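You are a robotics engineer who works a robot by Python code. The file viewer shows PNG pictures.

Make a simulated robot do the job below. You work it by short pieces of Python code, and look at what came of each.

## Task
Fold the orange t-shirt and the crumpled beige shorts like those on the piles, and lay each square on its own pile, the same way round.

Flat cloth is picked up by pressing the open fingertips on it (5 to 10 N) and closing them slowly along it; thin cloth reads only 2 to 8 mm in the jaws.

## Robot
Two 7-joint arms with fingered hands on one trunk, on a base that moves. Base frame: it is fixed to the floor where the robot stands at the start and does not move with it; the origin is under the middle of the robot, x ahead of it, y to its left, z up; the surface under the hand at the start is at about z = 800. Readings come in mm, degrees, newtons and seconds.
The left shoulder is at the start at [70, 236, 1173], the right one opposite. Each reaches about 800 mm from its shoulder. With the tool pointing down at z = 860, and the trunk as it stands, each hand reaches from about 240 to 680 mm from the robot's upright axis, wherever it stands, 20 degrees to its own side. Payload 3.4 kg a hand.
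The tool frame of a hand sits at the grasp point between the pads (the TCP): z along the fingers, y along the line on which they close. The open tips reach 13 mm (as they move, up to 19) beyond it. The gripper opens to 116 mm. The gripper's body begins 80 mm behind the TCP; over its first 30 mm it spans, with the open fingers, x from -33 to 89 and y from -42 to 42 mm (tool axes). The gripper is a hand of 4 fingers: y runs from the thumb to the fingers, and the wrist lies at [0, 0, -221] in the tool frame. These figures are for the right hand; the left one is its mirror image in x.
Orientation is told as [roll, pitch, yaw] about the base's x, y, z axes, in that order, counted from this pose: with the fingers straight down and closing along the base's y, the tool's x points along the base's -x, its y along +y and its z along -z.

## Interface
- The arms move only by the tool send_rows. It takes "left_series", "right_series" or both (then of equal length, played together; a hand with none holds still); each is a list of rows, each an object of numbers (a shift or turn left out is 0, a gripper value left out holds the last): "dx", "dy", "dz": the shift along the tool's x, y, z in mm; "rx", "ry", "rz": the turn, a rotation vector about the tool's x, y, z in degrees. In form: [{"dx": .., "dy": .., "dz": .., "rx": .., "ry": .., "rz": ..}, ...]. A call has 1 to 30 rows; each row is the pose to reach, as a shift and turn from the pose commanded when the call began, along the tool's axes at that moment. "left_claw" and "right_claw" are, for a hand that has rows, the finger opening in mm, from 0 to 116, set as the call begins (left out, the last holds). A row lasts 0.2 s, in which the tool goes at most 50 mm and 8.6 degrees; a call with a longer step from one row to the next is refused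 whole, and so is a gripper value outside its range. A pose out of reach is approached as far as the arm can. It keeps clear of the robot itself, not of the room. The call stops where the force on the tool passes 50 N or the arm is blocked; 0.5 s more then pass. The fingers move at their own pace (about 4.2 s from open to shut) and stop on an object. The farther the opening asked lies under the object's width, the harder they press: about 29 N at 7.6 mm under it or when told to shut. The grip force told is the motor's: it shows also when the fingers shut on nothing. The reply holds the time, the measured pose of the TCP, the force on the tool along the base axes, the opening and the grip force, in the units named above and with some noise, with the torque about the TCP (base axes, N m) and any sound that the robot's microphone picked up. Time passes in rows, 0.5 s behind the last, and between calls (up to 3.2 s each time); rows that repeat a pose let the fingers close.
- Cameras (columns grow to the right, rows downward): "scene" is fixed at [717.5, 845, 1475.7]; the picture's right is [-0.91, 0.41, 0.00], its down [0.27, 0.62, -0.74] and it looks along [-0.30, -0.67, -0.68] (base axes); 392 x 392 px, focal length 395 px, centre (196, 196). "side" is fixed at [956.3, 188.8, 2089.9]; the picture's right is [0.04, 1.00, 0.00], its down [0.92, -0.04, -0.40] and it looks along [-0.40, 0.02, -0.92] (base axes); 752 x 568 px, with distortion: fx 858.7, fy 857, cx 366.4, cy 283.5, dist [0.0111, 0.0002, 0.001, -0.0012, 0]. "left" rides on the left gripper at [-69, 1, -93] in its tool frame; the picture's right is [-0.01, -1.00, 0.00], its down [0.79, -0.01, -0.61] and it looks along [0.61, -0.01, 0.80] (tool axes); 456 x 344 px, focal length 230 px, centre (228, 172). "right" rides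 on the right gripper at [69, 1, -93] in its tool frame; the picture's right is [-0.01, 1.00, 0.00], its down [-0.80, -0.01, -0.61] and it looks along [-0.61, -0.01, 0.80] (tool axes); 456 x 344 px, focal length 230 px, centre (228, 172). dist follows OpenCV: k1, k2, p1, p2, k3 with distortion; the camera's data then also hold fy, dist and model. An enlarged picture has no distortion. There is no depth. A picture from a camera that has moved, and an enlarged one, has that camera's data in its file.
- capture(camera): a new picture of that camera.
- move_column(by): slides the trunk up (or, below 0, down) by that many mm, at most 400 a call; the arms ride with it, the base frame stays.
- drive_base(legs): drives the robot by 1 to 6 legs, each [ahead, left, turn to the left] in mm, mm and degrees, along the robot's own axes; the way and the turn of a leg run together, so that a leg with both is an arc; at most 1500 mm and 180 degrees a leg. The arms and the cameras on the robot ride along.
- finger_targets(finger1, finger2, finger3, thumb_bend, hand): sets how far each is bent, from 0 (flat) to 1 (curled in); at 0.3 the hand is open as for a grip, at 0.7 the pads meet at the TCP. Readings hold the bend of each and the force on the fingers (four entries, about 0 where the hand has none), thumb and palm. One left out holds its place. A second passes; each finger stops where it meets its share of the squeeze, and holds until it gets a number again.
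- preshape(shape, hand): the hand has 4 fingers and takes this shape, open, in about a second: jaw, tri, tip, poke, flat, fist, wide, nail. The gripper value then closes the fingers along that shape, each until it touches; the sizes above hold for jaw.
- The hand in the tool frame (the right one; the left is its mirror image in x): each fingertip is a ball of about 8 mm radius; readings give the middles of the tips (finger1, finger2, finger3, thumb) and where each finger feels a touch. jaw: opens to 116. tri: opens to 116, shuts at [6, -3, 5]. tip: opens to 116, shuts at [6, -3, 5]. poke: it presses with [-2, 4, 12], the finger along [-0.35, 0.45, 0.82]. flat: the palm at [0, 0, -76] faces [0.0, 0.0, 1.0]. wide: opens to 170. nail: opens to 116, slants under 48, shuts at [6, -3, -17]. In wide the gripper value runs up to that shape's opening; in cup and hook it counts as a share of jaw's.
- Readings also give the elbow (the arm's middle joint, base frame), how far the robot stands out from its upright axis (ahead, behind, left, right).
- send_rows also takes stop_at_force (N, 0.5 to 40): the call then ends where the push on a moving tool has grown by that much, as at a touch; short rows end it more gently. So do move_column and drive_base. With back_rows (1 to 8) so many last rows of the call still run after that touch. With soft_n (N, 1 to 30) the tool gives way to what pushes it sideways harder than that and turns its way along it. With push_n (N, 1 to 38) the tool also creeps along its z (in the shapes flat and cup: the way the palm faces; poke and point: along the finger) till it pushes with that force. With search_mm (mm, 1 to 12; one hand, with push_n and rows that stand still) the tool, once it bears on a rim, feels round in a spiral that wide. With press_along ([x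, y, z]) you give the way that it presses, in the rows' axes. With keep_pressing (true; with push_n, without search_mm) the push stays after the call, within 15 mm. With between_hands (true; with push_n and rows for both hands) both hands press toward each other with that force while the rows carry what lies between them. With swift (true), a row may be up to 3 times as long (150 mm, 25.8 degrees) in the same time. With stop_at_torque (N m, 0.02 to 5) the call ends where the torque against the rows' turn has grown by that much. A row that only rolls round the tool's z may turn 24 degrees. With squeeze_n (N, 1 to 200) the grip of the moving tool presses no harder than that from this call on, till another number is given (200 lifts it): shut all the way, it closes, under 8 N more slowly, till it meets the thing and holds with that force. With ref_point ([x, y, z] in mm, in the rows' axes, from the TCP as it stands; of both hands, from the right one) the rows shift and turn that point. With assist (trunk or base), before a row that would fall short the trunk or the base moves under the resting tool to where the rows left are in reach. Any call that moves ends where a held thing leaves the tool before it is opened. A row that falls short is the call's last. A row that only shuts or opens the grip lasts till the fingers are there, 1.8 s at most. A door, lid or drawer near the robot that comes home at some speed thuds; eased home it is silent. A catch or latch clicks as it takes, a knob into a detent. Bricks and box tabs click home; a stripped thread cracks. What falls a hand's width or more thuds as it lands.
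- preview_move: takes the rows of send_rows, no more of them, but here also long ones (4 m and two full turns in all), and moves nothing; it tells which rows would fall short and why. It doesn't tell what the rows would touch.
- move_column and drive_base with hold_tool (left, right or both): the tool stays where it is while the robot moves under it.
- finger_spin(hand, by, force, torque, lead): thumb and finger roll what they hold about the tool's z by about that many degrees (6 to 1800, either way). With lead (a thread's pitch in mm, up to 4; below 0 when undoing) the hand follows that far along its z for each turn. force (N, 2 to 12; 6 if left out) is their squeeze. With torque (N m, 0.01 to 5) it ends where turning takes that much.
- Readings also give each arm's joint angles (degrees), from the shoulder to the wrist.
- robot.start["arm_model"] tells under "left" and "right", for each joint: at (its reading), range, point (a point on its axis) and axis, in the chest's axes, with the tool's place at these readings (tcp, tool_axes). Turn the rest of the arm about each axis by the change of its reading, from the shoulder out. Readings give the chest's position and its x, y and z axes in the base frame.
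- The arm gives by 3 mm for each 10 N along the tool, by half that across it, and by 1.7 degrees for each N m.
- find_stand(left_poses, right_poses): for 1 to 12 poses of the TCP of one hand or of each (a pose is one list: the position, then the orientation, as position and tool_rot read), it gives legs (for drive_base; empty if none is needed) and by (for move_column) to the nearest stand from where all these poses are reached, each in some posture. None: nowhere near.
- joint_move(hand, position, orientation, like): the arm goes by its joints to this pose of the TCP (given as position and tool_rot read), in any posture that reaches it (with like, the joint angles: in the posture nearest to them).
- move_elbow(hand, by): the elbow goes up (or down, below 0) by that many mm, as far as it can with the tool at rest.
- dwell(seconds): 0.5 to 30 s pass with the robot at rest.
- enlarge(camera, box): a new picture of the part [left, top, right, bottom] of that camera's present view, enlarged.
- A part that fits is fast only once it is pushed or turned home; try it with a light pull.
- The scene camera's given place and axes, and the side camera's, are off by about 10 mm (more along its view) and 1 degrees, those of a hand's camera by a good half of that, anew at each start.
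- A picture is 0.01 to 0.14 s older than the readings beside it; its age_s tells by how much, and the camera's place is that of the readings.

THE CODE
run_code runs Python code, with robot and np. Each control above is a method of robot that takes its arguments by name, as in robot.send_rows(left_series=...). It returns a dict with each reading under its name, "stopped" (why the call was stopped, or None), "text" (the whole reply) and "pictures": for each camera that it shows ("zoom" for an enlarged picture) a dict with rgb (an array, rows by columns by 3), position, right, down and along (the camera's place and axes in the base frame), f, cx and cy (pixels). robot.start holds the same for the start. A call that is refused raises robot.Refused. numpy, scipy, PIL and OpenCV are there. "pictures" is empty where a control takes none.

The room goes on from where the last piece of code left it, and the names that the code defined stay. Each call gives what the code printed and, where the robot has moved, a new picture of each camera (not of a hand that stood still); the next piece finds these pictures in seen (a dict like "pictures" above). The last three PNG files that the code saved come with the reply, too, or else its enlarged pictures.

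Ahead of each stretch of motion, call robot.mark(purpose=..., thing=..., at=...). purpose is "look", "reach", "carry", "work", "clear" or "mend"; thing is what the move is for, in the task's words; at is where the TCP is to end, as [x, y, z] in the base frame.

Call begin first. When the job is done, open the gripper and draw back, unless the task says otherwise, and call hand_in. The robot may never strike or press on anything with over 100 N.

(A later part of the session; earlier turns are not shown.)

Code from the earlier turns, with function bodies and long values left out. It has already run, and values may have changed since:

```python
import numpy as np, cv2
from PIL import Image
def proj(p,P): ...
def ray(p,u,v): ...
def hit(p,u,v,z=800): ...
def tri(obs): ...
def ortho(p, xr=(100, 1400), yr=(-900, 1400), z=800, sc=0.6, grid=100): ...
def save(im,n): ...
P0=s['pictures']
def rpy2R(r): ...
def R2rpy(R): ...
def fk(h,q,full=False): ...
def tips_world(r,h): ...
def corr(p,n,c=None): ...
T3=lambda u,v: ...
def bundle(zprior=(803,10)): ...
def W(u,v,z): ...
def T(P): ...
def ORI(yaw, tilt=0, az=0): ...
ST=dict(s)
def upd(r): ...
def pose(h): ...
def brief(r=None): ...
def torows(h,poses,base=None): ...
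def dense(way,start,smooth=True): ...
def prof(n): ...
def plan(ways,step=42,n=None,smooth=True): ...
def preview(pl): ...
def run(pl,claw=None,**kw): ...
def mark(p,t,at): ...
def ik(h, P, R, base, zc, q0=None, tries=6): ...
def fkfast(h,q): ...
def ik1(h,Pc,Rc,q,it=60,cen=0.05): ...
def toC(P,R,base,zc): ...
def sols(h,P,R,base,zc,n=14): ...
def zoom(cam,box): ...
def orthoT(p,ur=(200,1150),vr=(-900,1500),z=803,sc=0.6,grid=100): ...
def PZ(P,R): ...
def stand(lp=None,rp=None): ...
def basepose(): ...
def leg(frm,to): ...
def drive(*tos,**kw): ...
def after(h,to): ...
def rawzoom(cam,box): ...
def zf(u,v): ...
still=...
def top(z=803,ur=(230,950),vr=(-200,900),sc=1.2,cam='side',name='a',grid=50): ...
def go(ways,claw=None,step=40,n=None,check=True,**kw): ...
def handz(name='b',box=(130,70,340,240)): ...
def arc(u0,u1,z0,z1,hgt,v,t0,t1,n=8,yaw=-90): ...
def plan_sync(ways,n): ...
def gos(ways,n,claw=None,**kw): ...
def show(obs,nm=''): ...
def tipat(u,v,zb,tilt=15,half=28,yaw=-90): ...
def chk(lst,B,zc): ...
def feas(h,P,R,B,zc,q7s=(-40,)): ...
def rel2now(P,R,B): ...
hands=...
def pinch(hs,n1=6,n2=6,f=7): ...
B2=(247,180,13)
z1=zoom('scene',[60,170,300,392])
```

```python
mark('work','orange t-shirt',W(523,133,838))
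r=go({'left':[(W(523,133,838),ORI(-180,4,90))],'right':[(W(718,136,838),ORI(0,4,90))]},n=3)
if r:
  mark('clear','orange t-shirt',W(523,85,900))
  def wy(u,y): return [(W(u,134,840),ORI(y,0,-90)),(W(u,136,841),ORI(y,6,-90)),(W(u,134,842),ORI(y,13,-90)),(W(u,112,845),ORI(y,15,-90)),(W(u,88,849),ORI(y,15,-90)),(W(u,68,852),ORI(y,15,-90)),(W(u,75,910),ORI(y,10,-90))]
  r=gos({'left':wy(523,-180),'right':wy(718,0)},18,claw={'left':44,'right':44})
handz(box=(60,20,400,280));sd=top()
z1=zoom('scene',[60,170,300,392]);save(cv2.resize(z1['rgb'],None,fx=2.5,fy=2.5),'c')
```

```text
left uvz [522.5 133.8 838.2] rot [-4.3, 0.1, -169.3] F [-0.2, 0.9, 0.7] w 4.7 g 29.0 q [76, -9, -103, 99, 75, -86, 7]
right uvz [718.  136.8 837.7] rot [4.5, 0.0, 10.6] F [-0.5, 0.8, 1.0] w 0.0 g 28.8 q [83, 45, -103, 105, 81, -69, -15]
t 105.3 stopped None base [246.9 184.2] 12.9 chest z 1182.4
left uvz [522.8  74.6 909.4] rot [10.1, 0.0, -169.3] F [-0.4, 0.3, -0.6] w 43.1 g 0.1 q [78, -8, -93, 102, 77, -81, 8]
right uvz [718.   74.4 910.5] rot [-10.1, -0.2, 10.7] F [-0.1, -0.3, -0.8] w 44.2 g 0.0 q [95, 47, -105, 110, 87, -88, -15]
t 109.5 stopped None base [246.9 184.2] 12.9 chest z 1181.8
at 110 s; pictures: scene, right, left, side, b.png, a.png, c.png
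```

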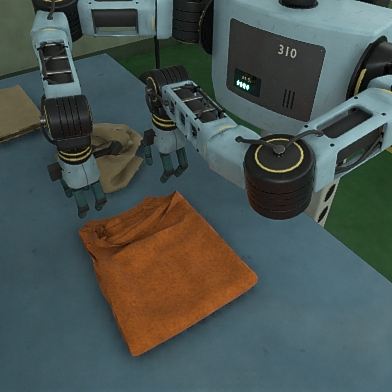

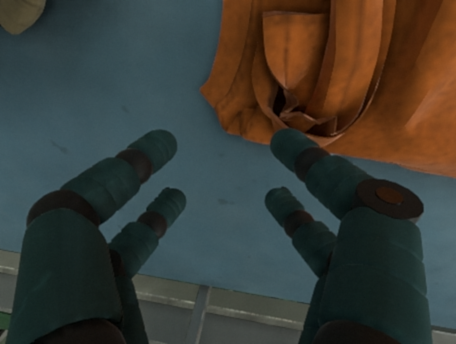

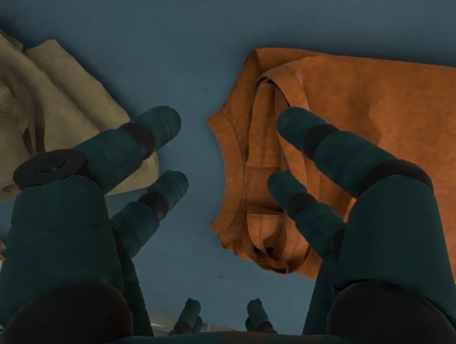

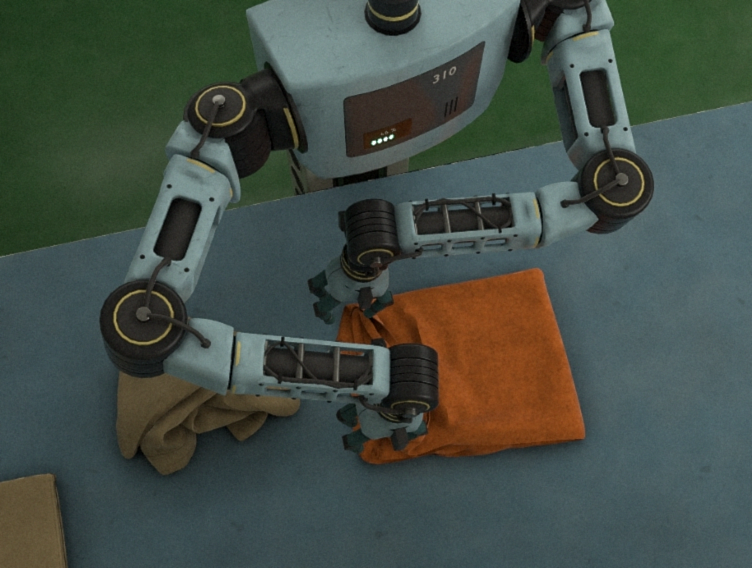

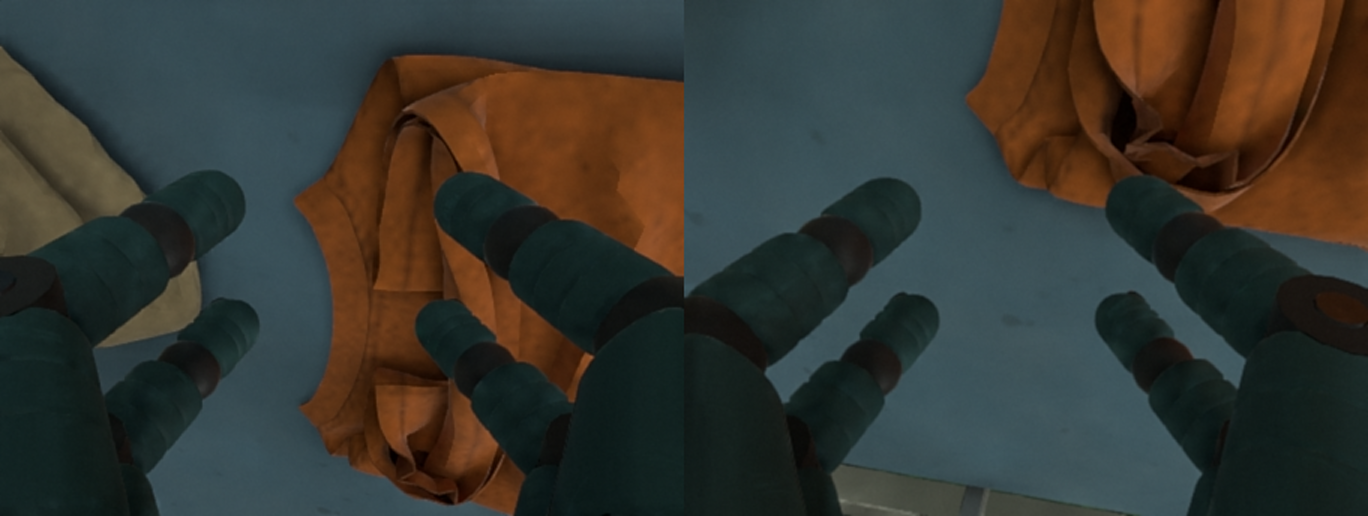

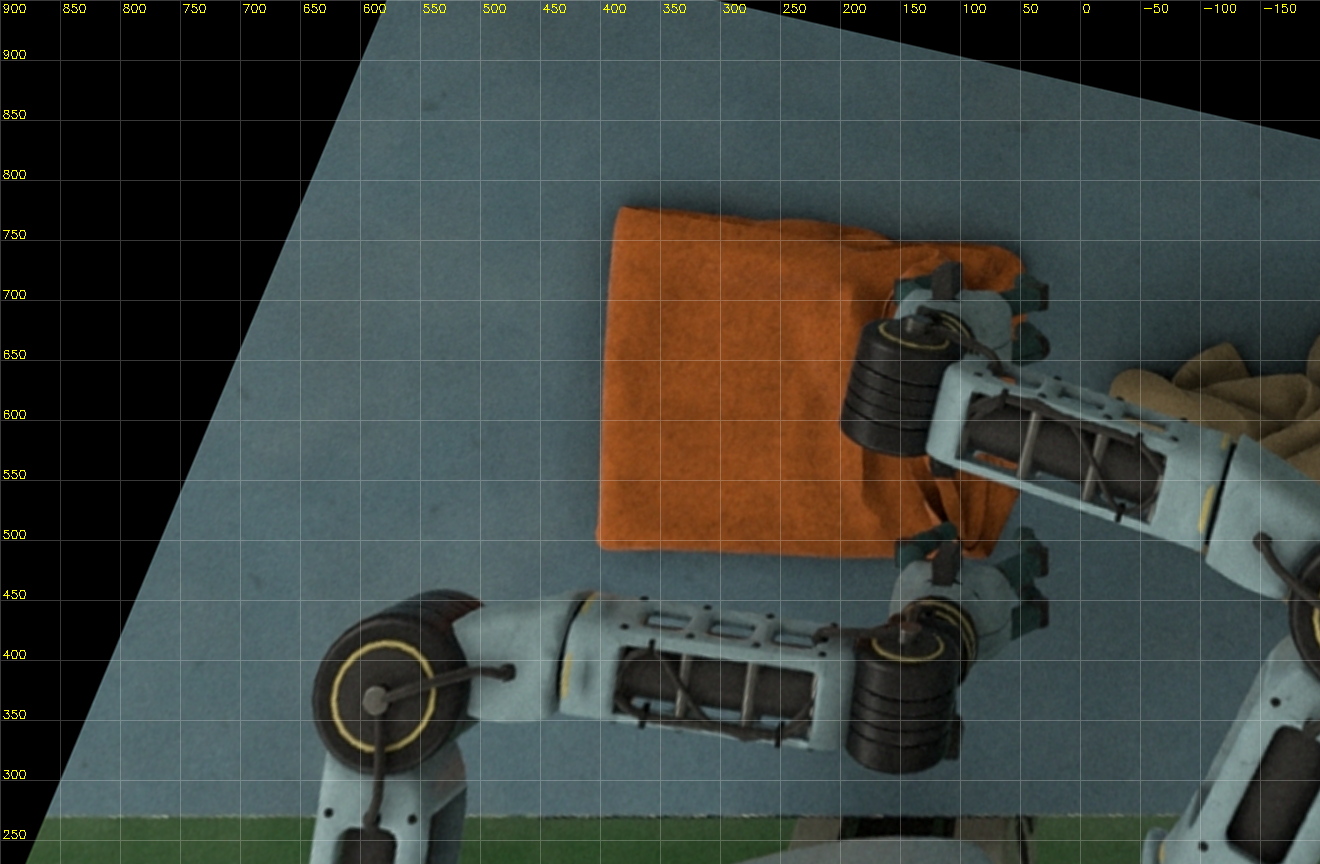

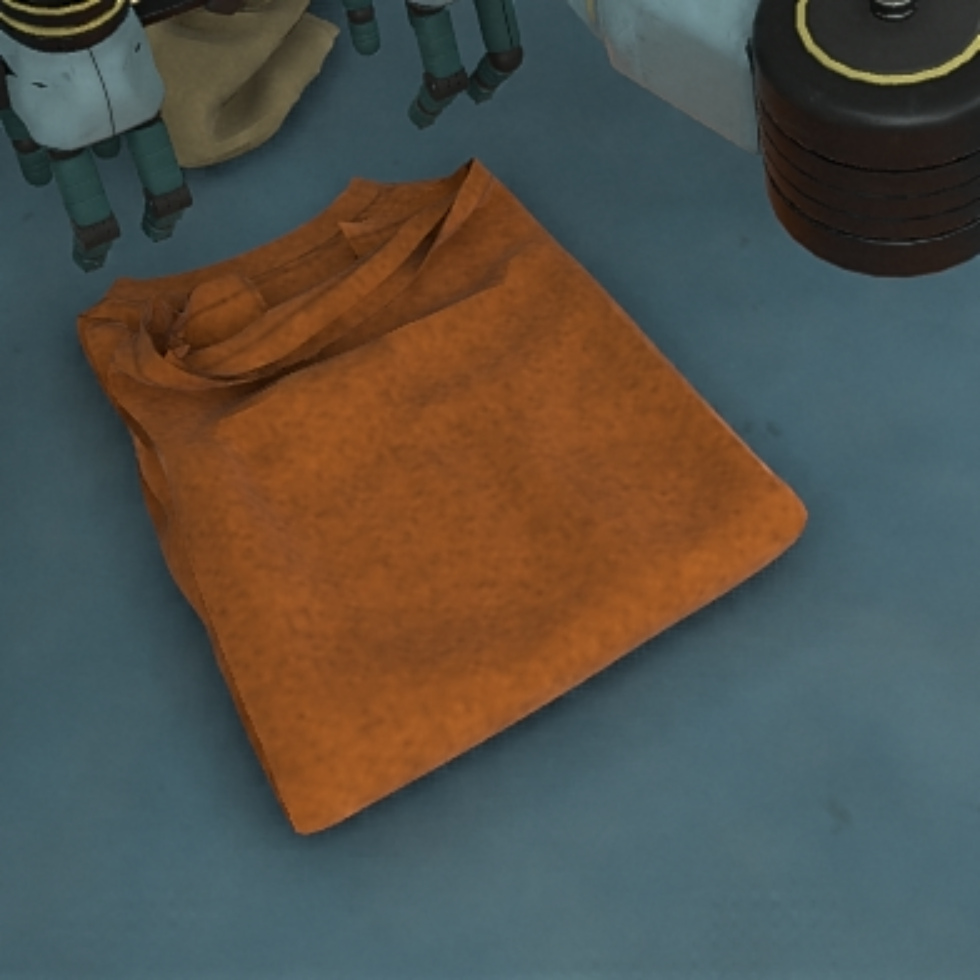

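```python
B3=(250,300,13)
mark('reach','orange t-shirt',W(531,385,880))
r=drive(B3);brief()
YA=-3.6
r=go({'left':[(W(531,392,885),ORI(-180+YA,15,-90+YA))],'right':[(W(739,379,885),ORI(YA,15,-90+YA))]},claw={'left':30,'right':30})
hands((450,820),(250,480),812,2.5);sd=top()
z1=zoom('scene',[100,240,290,380]);save(cv2.resize(z1['rgb'],None,fx=2.5,fy=2.5),'c')
```

```text
left uvz [526.6 193.6 909.6] rot [10.1, 0.1, -169.3] F [-0.1, 0.0, 0.0] w 43.2 g 0.1 q [78, -8, -93, 102, 77, -81, 8]
right uvz [721.  193.9 910.5] rot [-10.3, -0.1, 10.6] F [-0.7, -0.4, -0.3] w 44.2 g 0.0 q [95, 47, -105, 110, 87, -88, -14]
t 111.2 stopped None base [249.7 300.5] 12.8 chest z 1181.8
left uvz [530.7 391.3 884.7] rot [15.1, 0.1, -173.1] F [-0.4, -0.2, -0.1] w 30.0 g 0.0 q [77, 39, -95, 131, 77, -72, -14]
right uvz [738.5 378.7 885.8] rot [-14.9, 0.1, 7.1] F [-0.7, 0.1, -0.5] w 29.5 g 0.1 q [88, 4, -103, 67, 91, -92, -11]
t 113.8 stopped None base [249.7 300.6] 12.8 chest z 1180.8
at 114 s; pictures: scene, right, left, side, b.png, a.png, c.png
```

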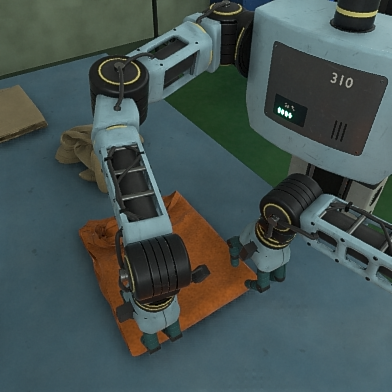

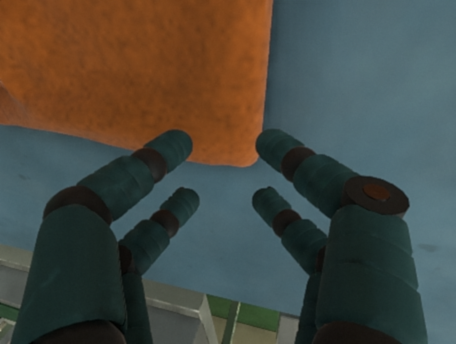

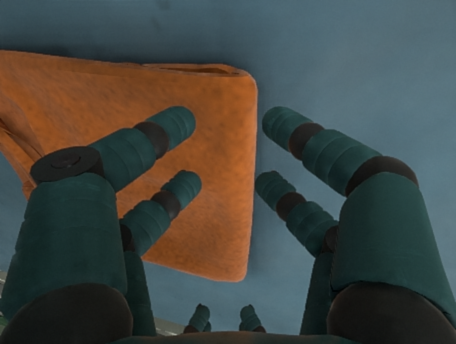

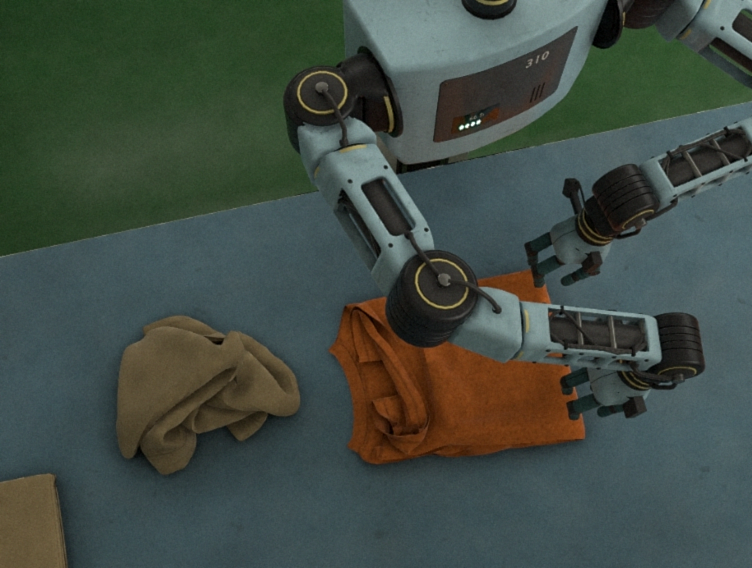

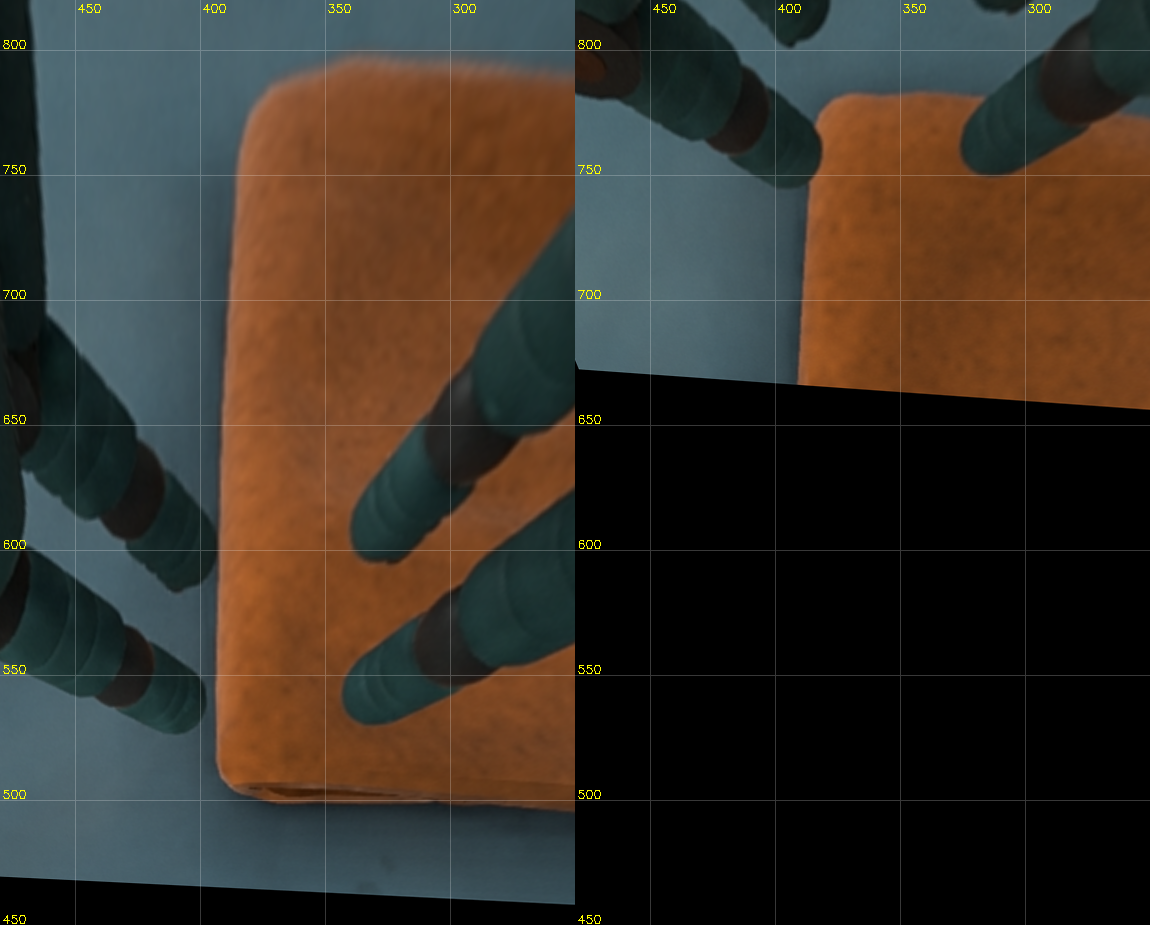

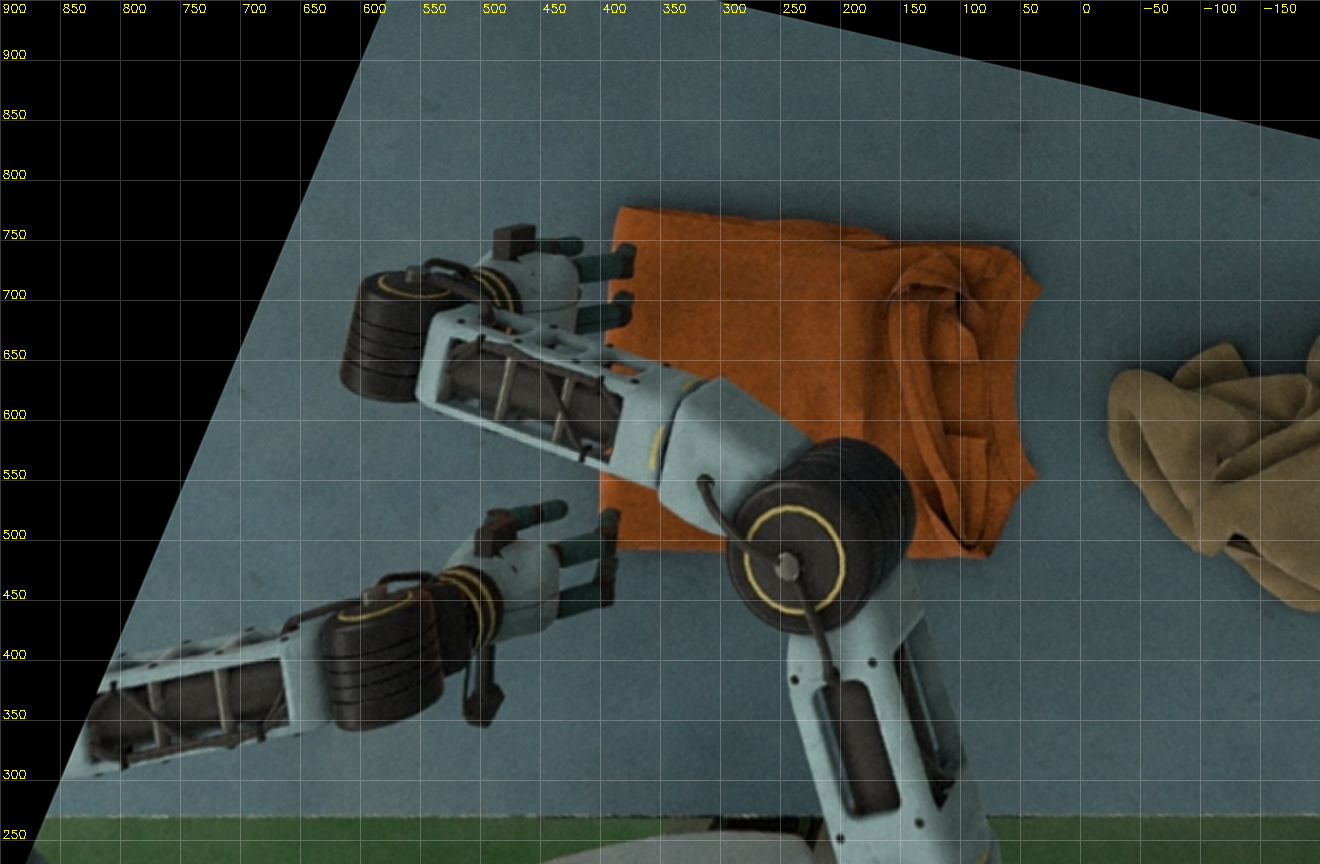

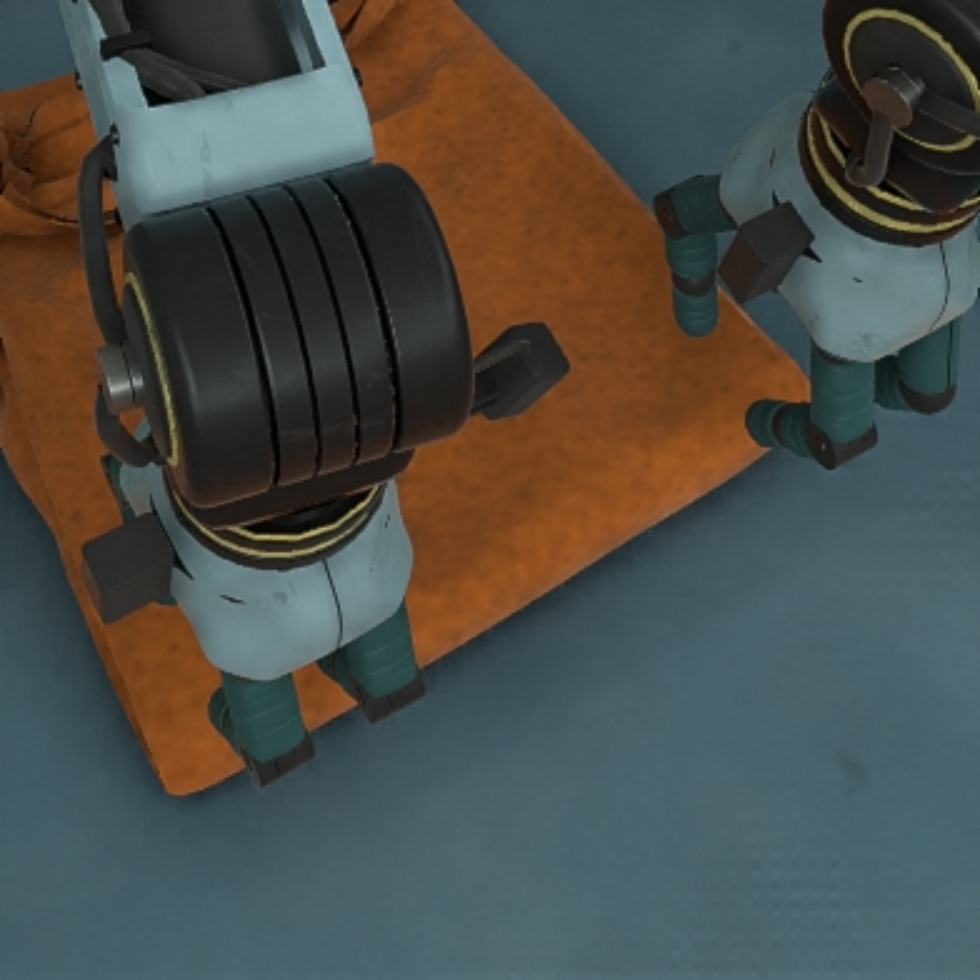

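```python
YA=-2
mark('reach','orange t-shirt',W(536,381,820))
r=go({'left':[(W(536,384,826),ORI(-180+YA,15,-90+YA))],'right':[(W(744,378,826),ORI(YA,15,-90+YA))]},step=20)
mark('work','orange t-shirt',W(536,381,820))
pinch(['left','right'])
handz(box=(110,40,350,240))
z1=zoom('scene',[100,240,290,380]);save(cv2.resize(z1['rgb'],None,fx=2.5,fy=2.5),'c')
```

```text
left uvz [536.2 383.9 826.6] rot [15.2, -0.1, -171.4] F [-0.3, 0.3, 0.6] w 30.0 g 0.1 q [70, 36, -100, 124, 68, -67, -14]
right uvz [744.3 377.  826. ] rot [-15.1, -0.1, 8.6] F [-1.1, -0.1, 0.2] w 29.5 g 0.0 q [82, 1, -106, 60, 86, -87, -14]
t 115.2 stopped None base [249.7 300.6] 12.8 chest z 1180.9
pressed [([535.8, 382.4, 820.1], [-0.5, 1.6, 7.1]), ([744.0, 376.0, 820.2], [-2.0, 0.1, 6.0])]
left uvz [536.  380.3 818.6] rot [15.2, 0.1, -171.0] F [0.0, -1.0, 7.6] w 0.6 g 29.3 q [69, 35, -101, 123, 67, -66, -14]
right uvz [744.1 374.5 817.8] rot [-15.1, -0.2, 8.7] F [-0.6, -0.9, 7.0] w 7.2 g 28.9 q [81, 1, -106, 59, 86, -86, -15]
t 121.0 stopped None base [249.7 300.6] 12.8 chest z 1180.9
[[[-19.6, 14.0, 4.7], [19.1, 15.1, 5.4], [19.3, -2.9, 3.8], [-18.7, -4.3, 4.1]], [[18.7, 4.3, 3.5], [-19.3, 5.8, 6.4], [-18.3, -9.4, 6.0], [18.9, -14.1, 3.5]]]
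at 121 s; pictures: scene, right, left, side, b.png, c.png
```

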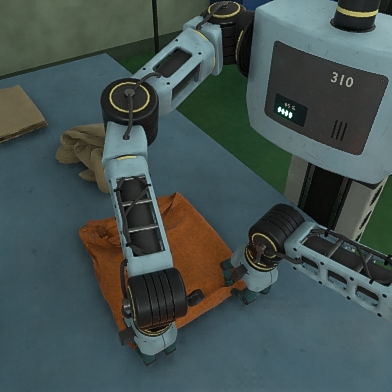

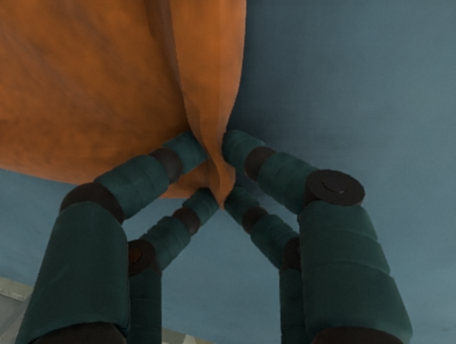

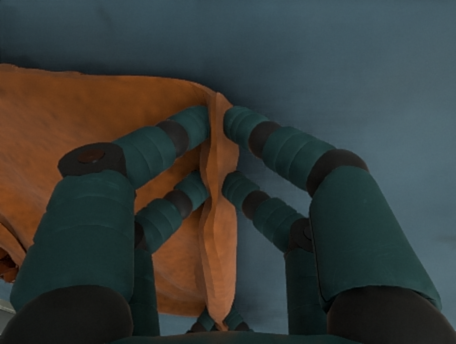

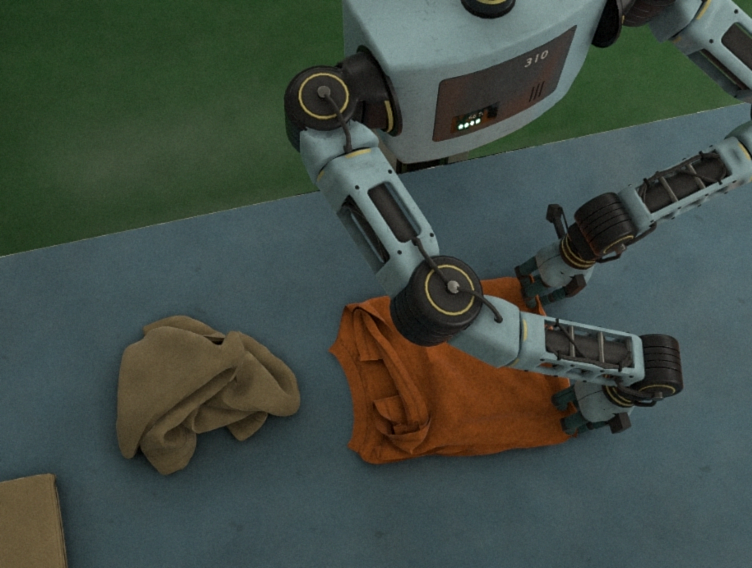

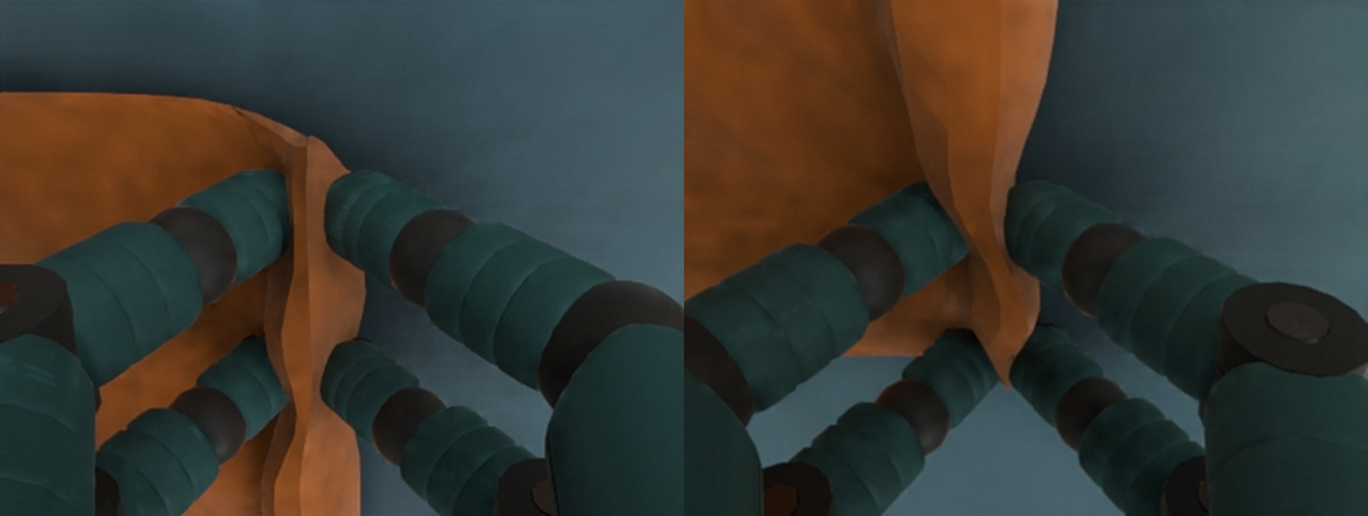

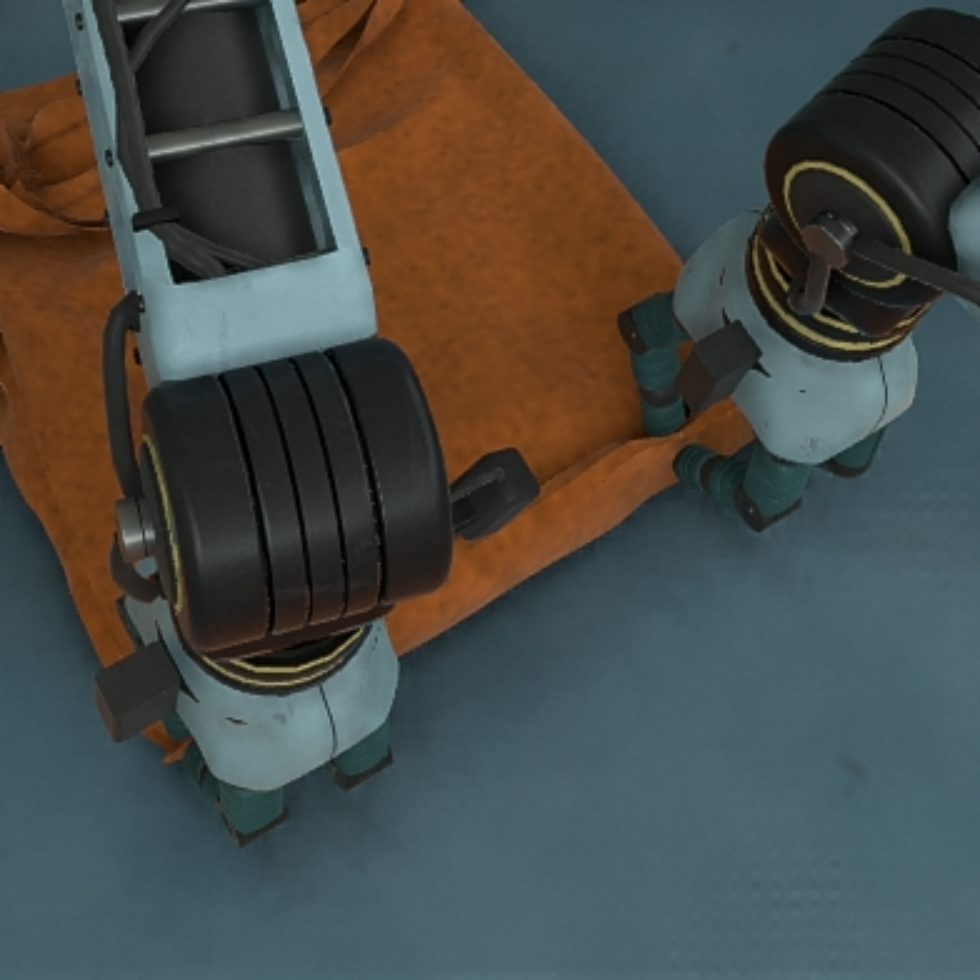

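```python
import os,glob
fs=sorted(glob.glob('*left*.png'));print(fs)
im=Image.open(fs[0]);print(im.info)
```

```text
['left0.png']
{}
at 121 s; pictures: none, as the robot has not moved
```

```python
B4=(150,940,0)
HW=104.5
def pair(uc,vc,z,ang,tilt=0,hw=None,az=None):
    # ang: turn of the pair since the pick-up line (along +u from left hand to right hand)
    hw=hw or HW;d=np.array([np.cos(np.radians(ang)),np.sin(np.radians(ang))]);az=ang+90 if az is None else az
    return (W(uc-hw*d[0],vc-hw*d[1],z),ORI(-180+ang,tilt,az)),(W(uc+hw*d[0],vc+hw*d[1],z),ORI(ang,tilt,az))
for nm,a_ in [('start',pair(750,1039,1205,-90,10)),('mid',pair(600,1039,1010,-90,15)),('end',pair(400,1039,850,-90,35))]:
    print(nm)
    for h,(P,R) in zip(('left','right'),a_):
        Pc,Rc=toC(P,R,B4,1431);e,q,el,m=ik1(h,Pc,Rc,[75,30,-95,80,80,-70,-130 if h=='left' else 50],80,0.15);print('  ',h,round(e,1),q.round(),el.round(),round(m))
```

```text
start
   left 0.0 [  87.   36.  -88.   74.   82.  -82. -141.] [306. 370.  -8.] 31
   right 0.0 [ 86.   1. -84.  51.  75. -86.  49.] [ 341. -216.  -16.] 24
mid
   left 0.0 [  55.   53.  -87.  108.   48.  -66. -116.] [ 223.  435. -105.] 36
   right 0.0 [ 52.  16. -84.  90.  39. -81.  75.] [ 283. -287. -164.] 34
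end
   left 0.0 [ -5.  49. -74. 103. -35. -53. -78.] [  58.  423. -199.] 41
   right 0.0 [-11.  11. -66.  85. -44. -62.  84.] [  26. -264. -271.] 34
at 121 s; pictures: none, as the robot has not moved
```

```python
mark('carry','orange t-shirt',np.array(ST['left_position'])+[0,0,248])
r=upd(robot.move_column(by=248));brief()
tl,tr=pair(750,1039,1205,-90,8)
tl,tr=rel2now(*tl,B4),rel2now(*tr,B4)
c=(T(tl[0])+T(tr[0]))/2;a_end=-90+basepose()[2];print(c,a_end)
w=[pair(655,368,1140,-3,-6),pair(690,385,1200,-15,0),pair(760,470,1208,-48,4),pair(c[0],c[1],1205,a_end,8)]
mark('carry','orange t-shirt',w[-1][0][0])
r=go({'left':[x[0] for x in w],'right':[x[1] for x in w]},step=26)
z1=zoom('scene',[0,130,392,392]);save(cv2.resize(z1['rgb'],None,fx=2.5,fy=2.5),'c')
```

```text
left uvz [ 536.6  381.  1063.2] rot [14.8, -0.2, -170.9] F [-0.4, 0.2, -0.7] w 0.5 g 29.1 q [69, 34, -101, 123, 66, -66, -13]
right uvz [ 744.7  374.8 1062.3] rot [-15.0, -0.1, 8.6] F [-1.0, -0.4, -0.9] w 7.1 g 29.1 q [80, 2, -106, 60, 85, -86, -14]
t 124.9 stopped None base [249.7 300.6] 12.8 chest z 1430.8
[ 812.90198002  530.02528695 1205.        ] -77.2
left uvz [ 789.9  631.4 1205.6] rot [-8.0, 0.0, 113.4] F [0.2, -0.5, -0.8] w 0.5 g 28.9 q [89, 35, -90, 74, 84, -84, -141]
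right uvz [ 835.2  428.  1205.8] rot [8.0, 0.1, -66.3] F [-0.9, 0.6, -0.8] w 7.2 g 29.0 q [92, 3, -96, 53, 89, -82, 50]
t 130.4 stopped None base [249.7 300.6] 12.8 chest z 1429.6
at 130 s; pictures: scene, right, left, side, c.png
```

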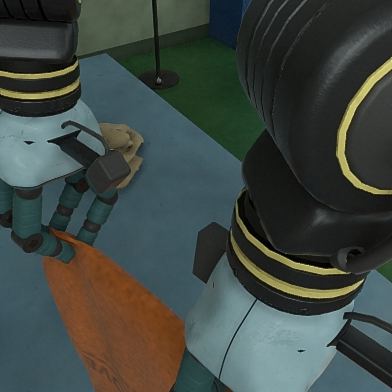

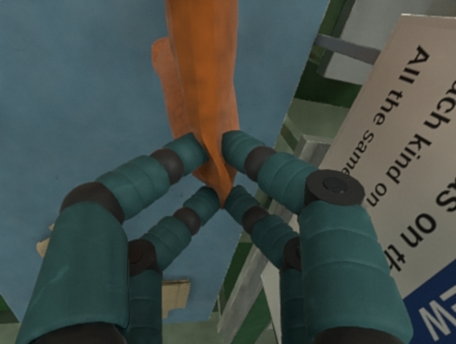

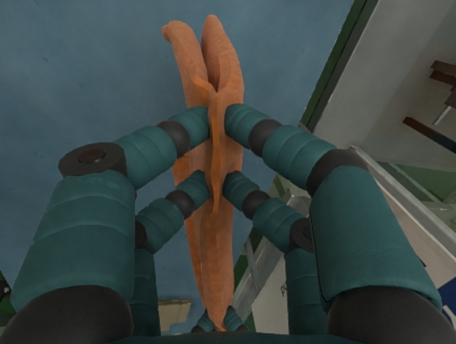

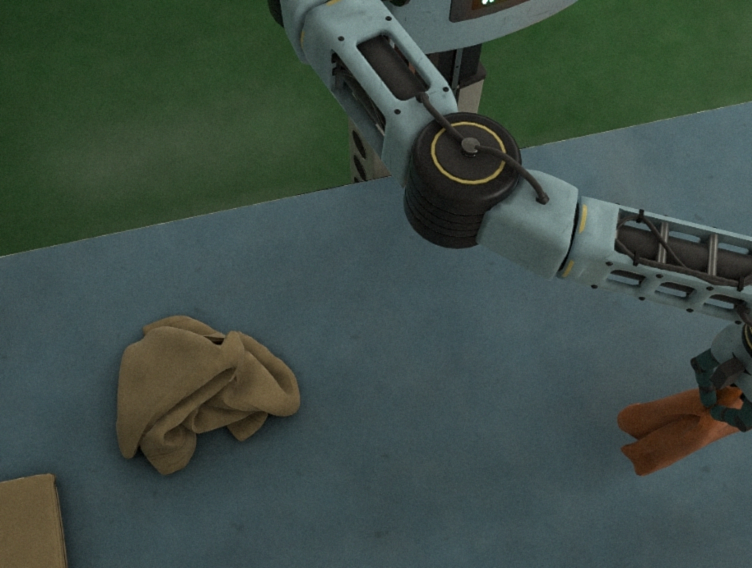

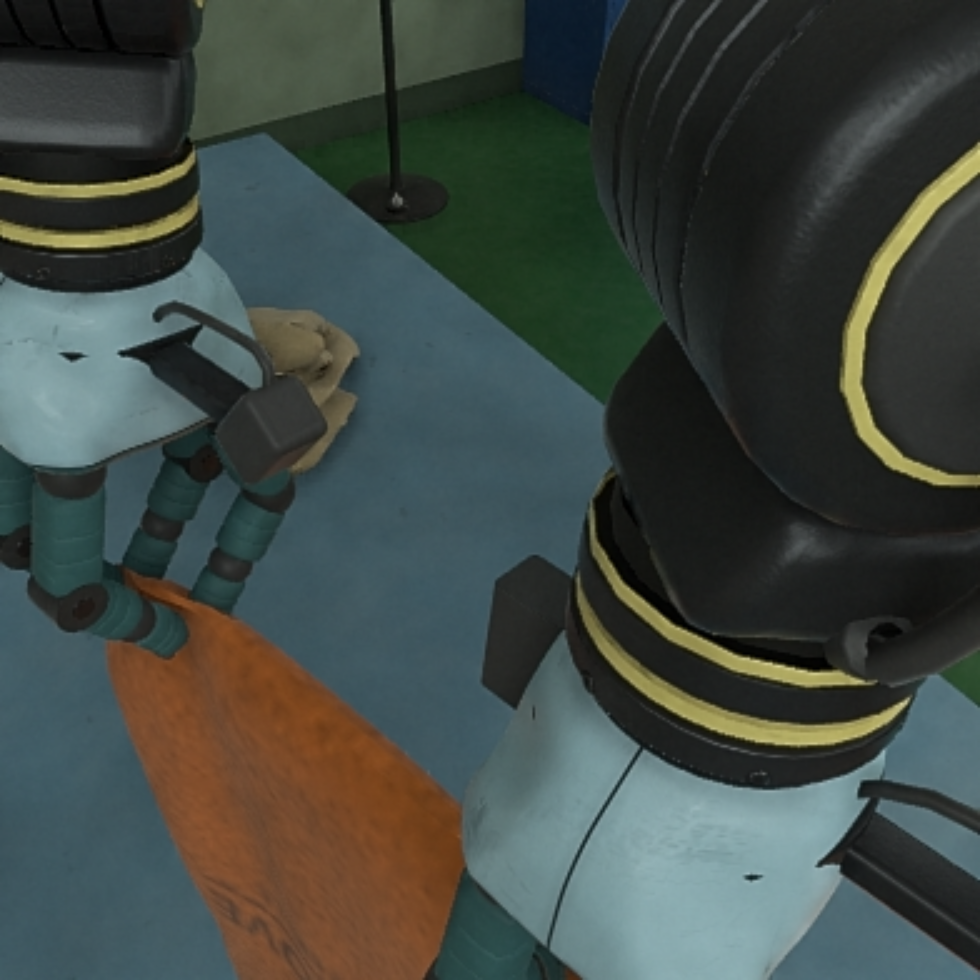

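```python
z1=zoom('right',[250,0,456,344]);save(np.ascontiguousarray(np.rot90(cv2.resize(z1['rgb'],None,fx=2,fy=2,interpolation=cv2.INTER_CUBIC),1)),'a')
z2=zoom('left',[130,0,290,120]);z3=zoom('side',[600,360,752,490]);save(cv2.resize(z2['rgb'],None,fx=2,fy=2,interpolation=cv2.INTER_CUBIC),'b');save(z3['rgb'],'c')
print(T(P0['scene']['position']))
```

```text
[ 861.91297152  697.09201654 1475.7       ]
at 134 s; pictures: a.png, b.png, c.png
```

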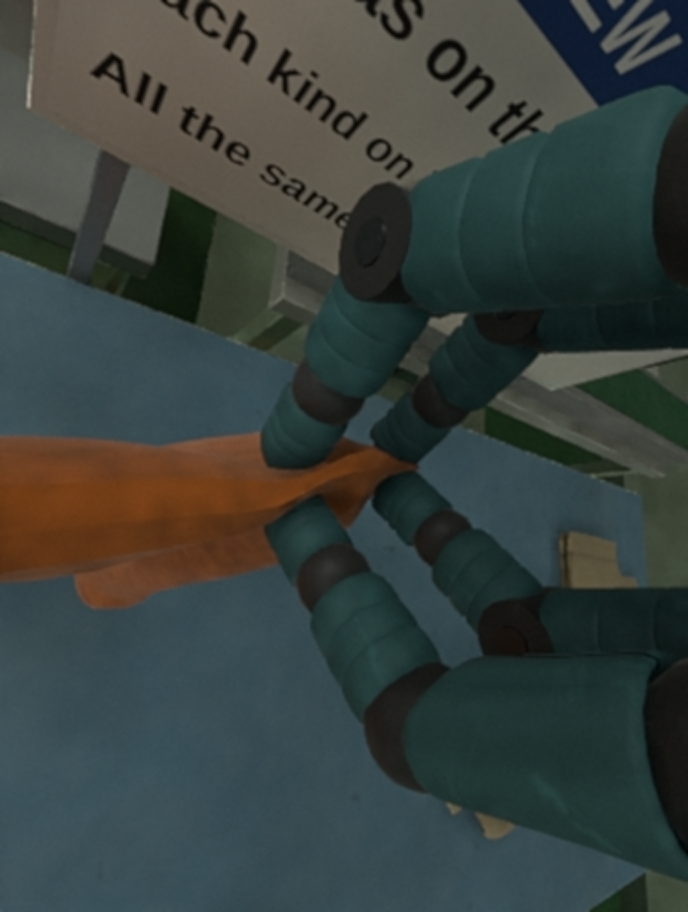

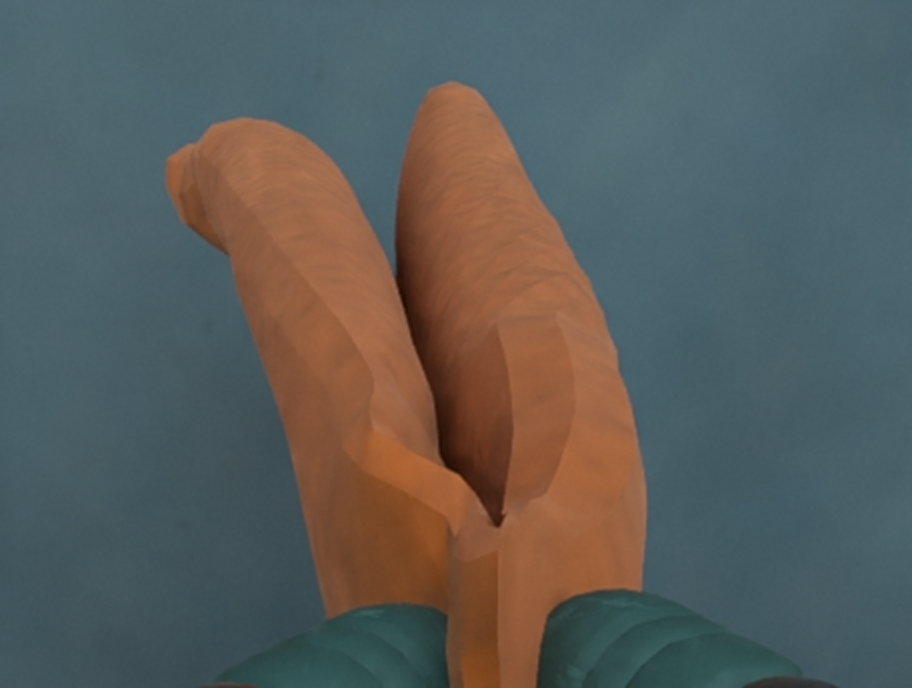

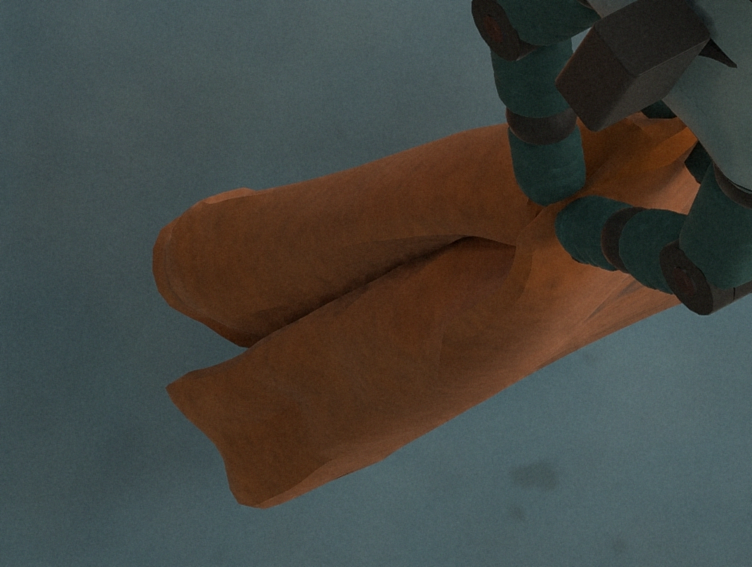

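```python
mark('carry','orange t-shirt',after('left',B4))
r=drive((150,340,6),B4);brief()
ims=[orthoT(corr(robot.capture(camera=c)['pictures'][c],c),(300,900),(750,1300),832,1.3,50) for c in('left','right')];save(np.hstack(ims),'a')
z2=zoom('left',[100,0,356,193]);save(cv2.resize(z2['rgb'],None,fx=2,fy=2,interpolation=cv2.INTER_CUBIC),'b')
```

```text
left uvz [ 749.7 1141.9 1206.6] rot [-8.0, -0.1, 100.4] F [0.3, 0.1, -1.1] w 0.5 g 28.9 q [90, 35, -90, 74, 84, -84, -141]
right uvz [ 748.4  933.7 1205.9] rot [8.0, 0.2, -79.3] F [-0.8, 1.0, -1.0] w 7.2 g 28.9 q [92, 3, -96, 53, 89, -82, 50]
t 138.7 stopped None base [147.7 941.5] -0.3 chest z 1429.6
at 139 s; pictures: scene, right, left, side, a.png, b.png
```

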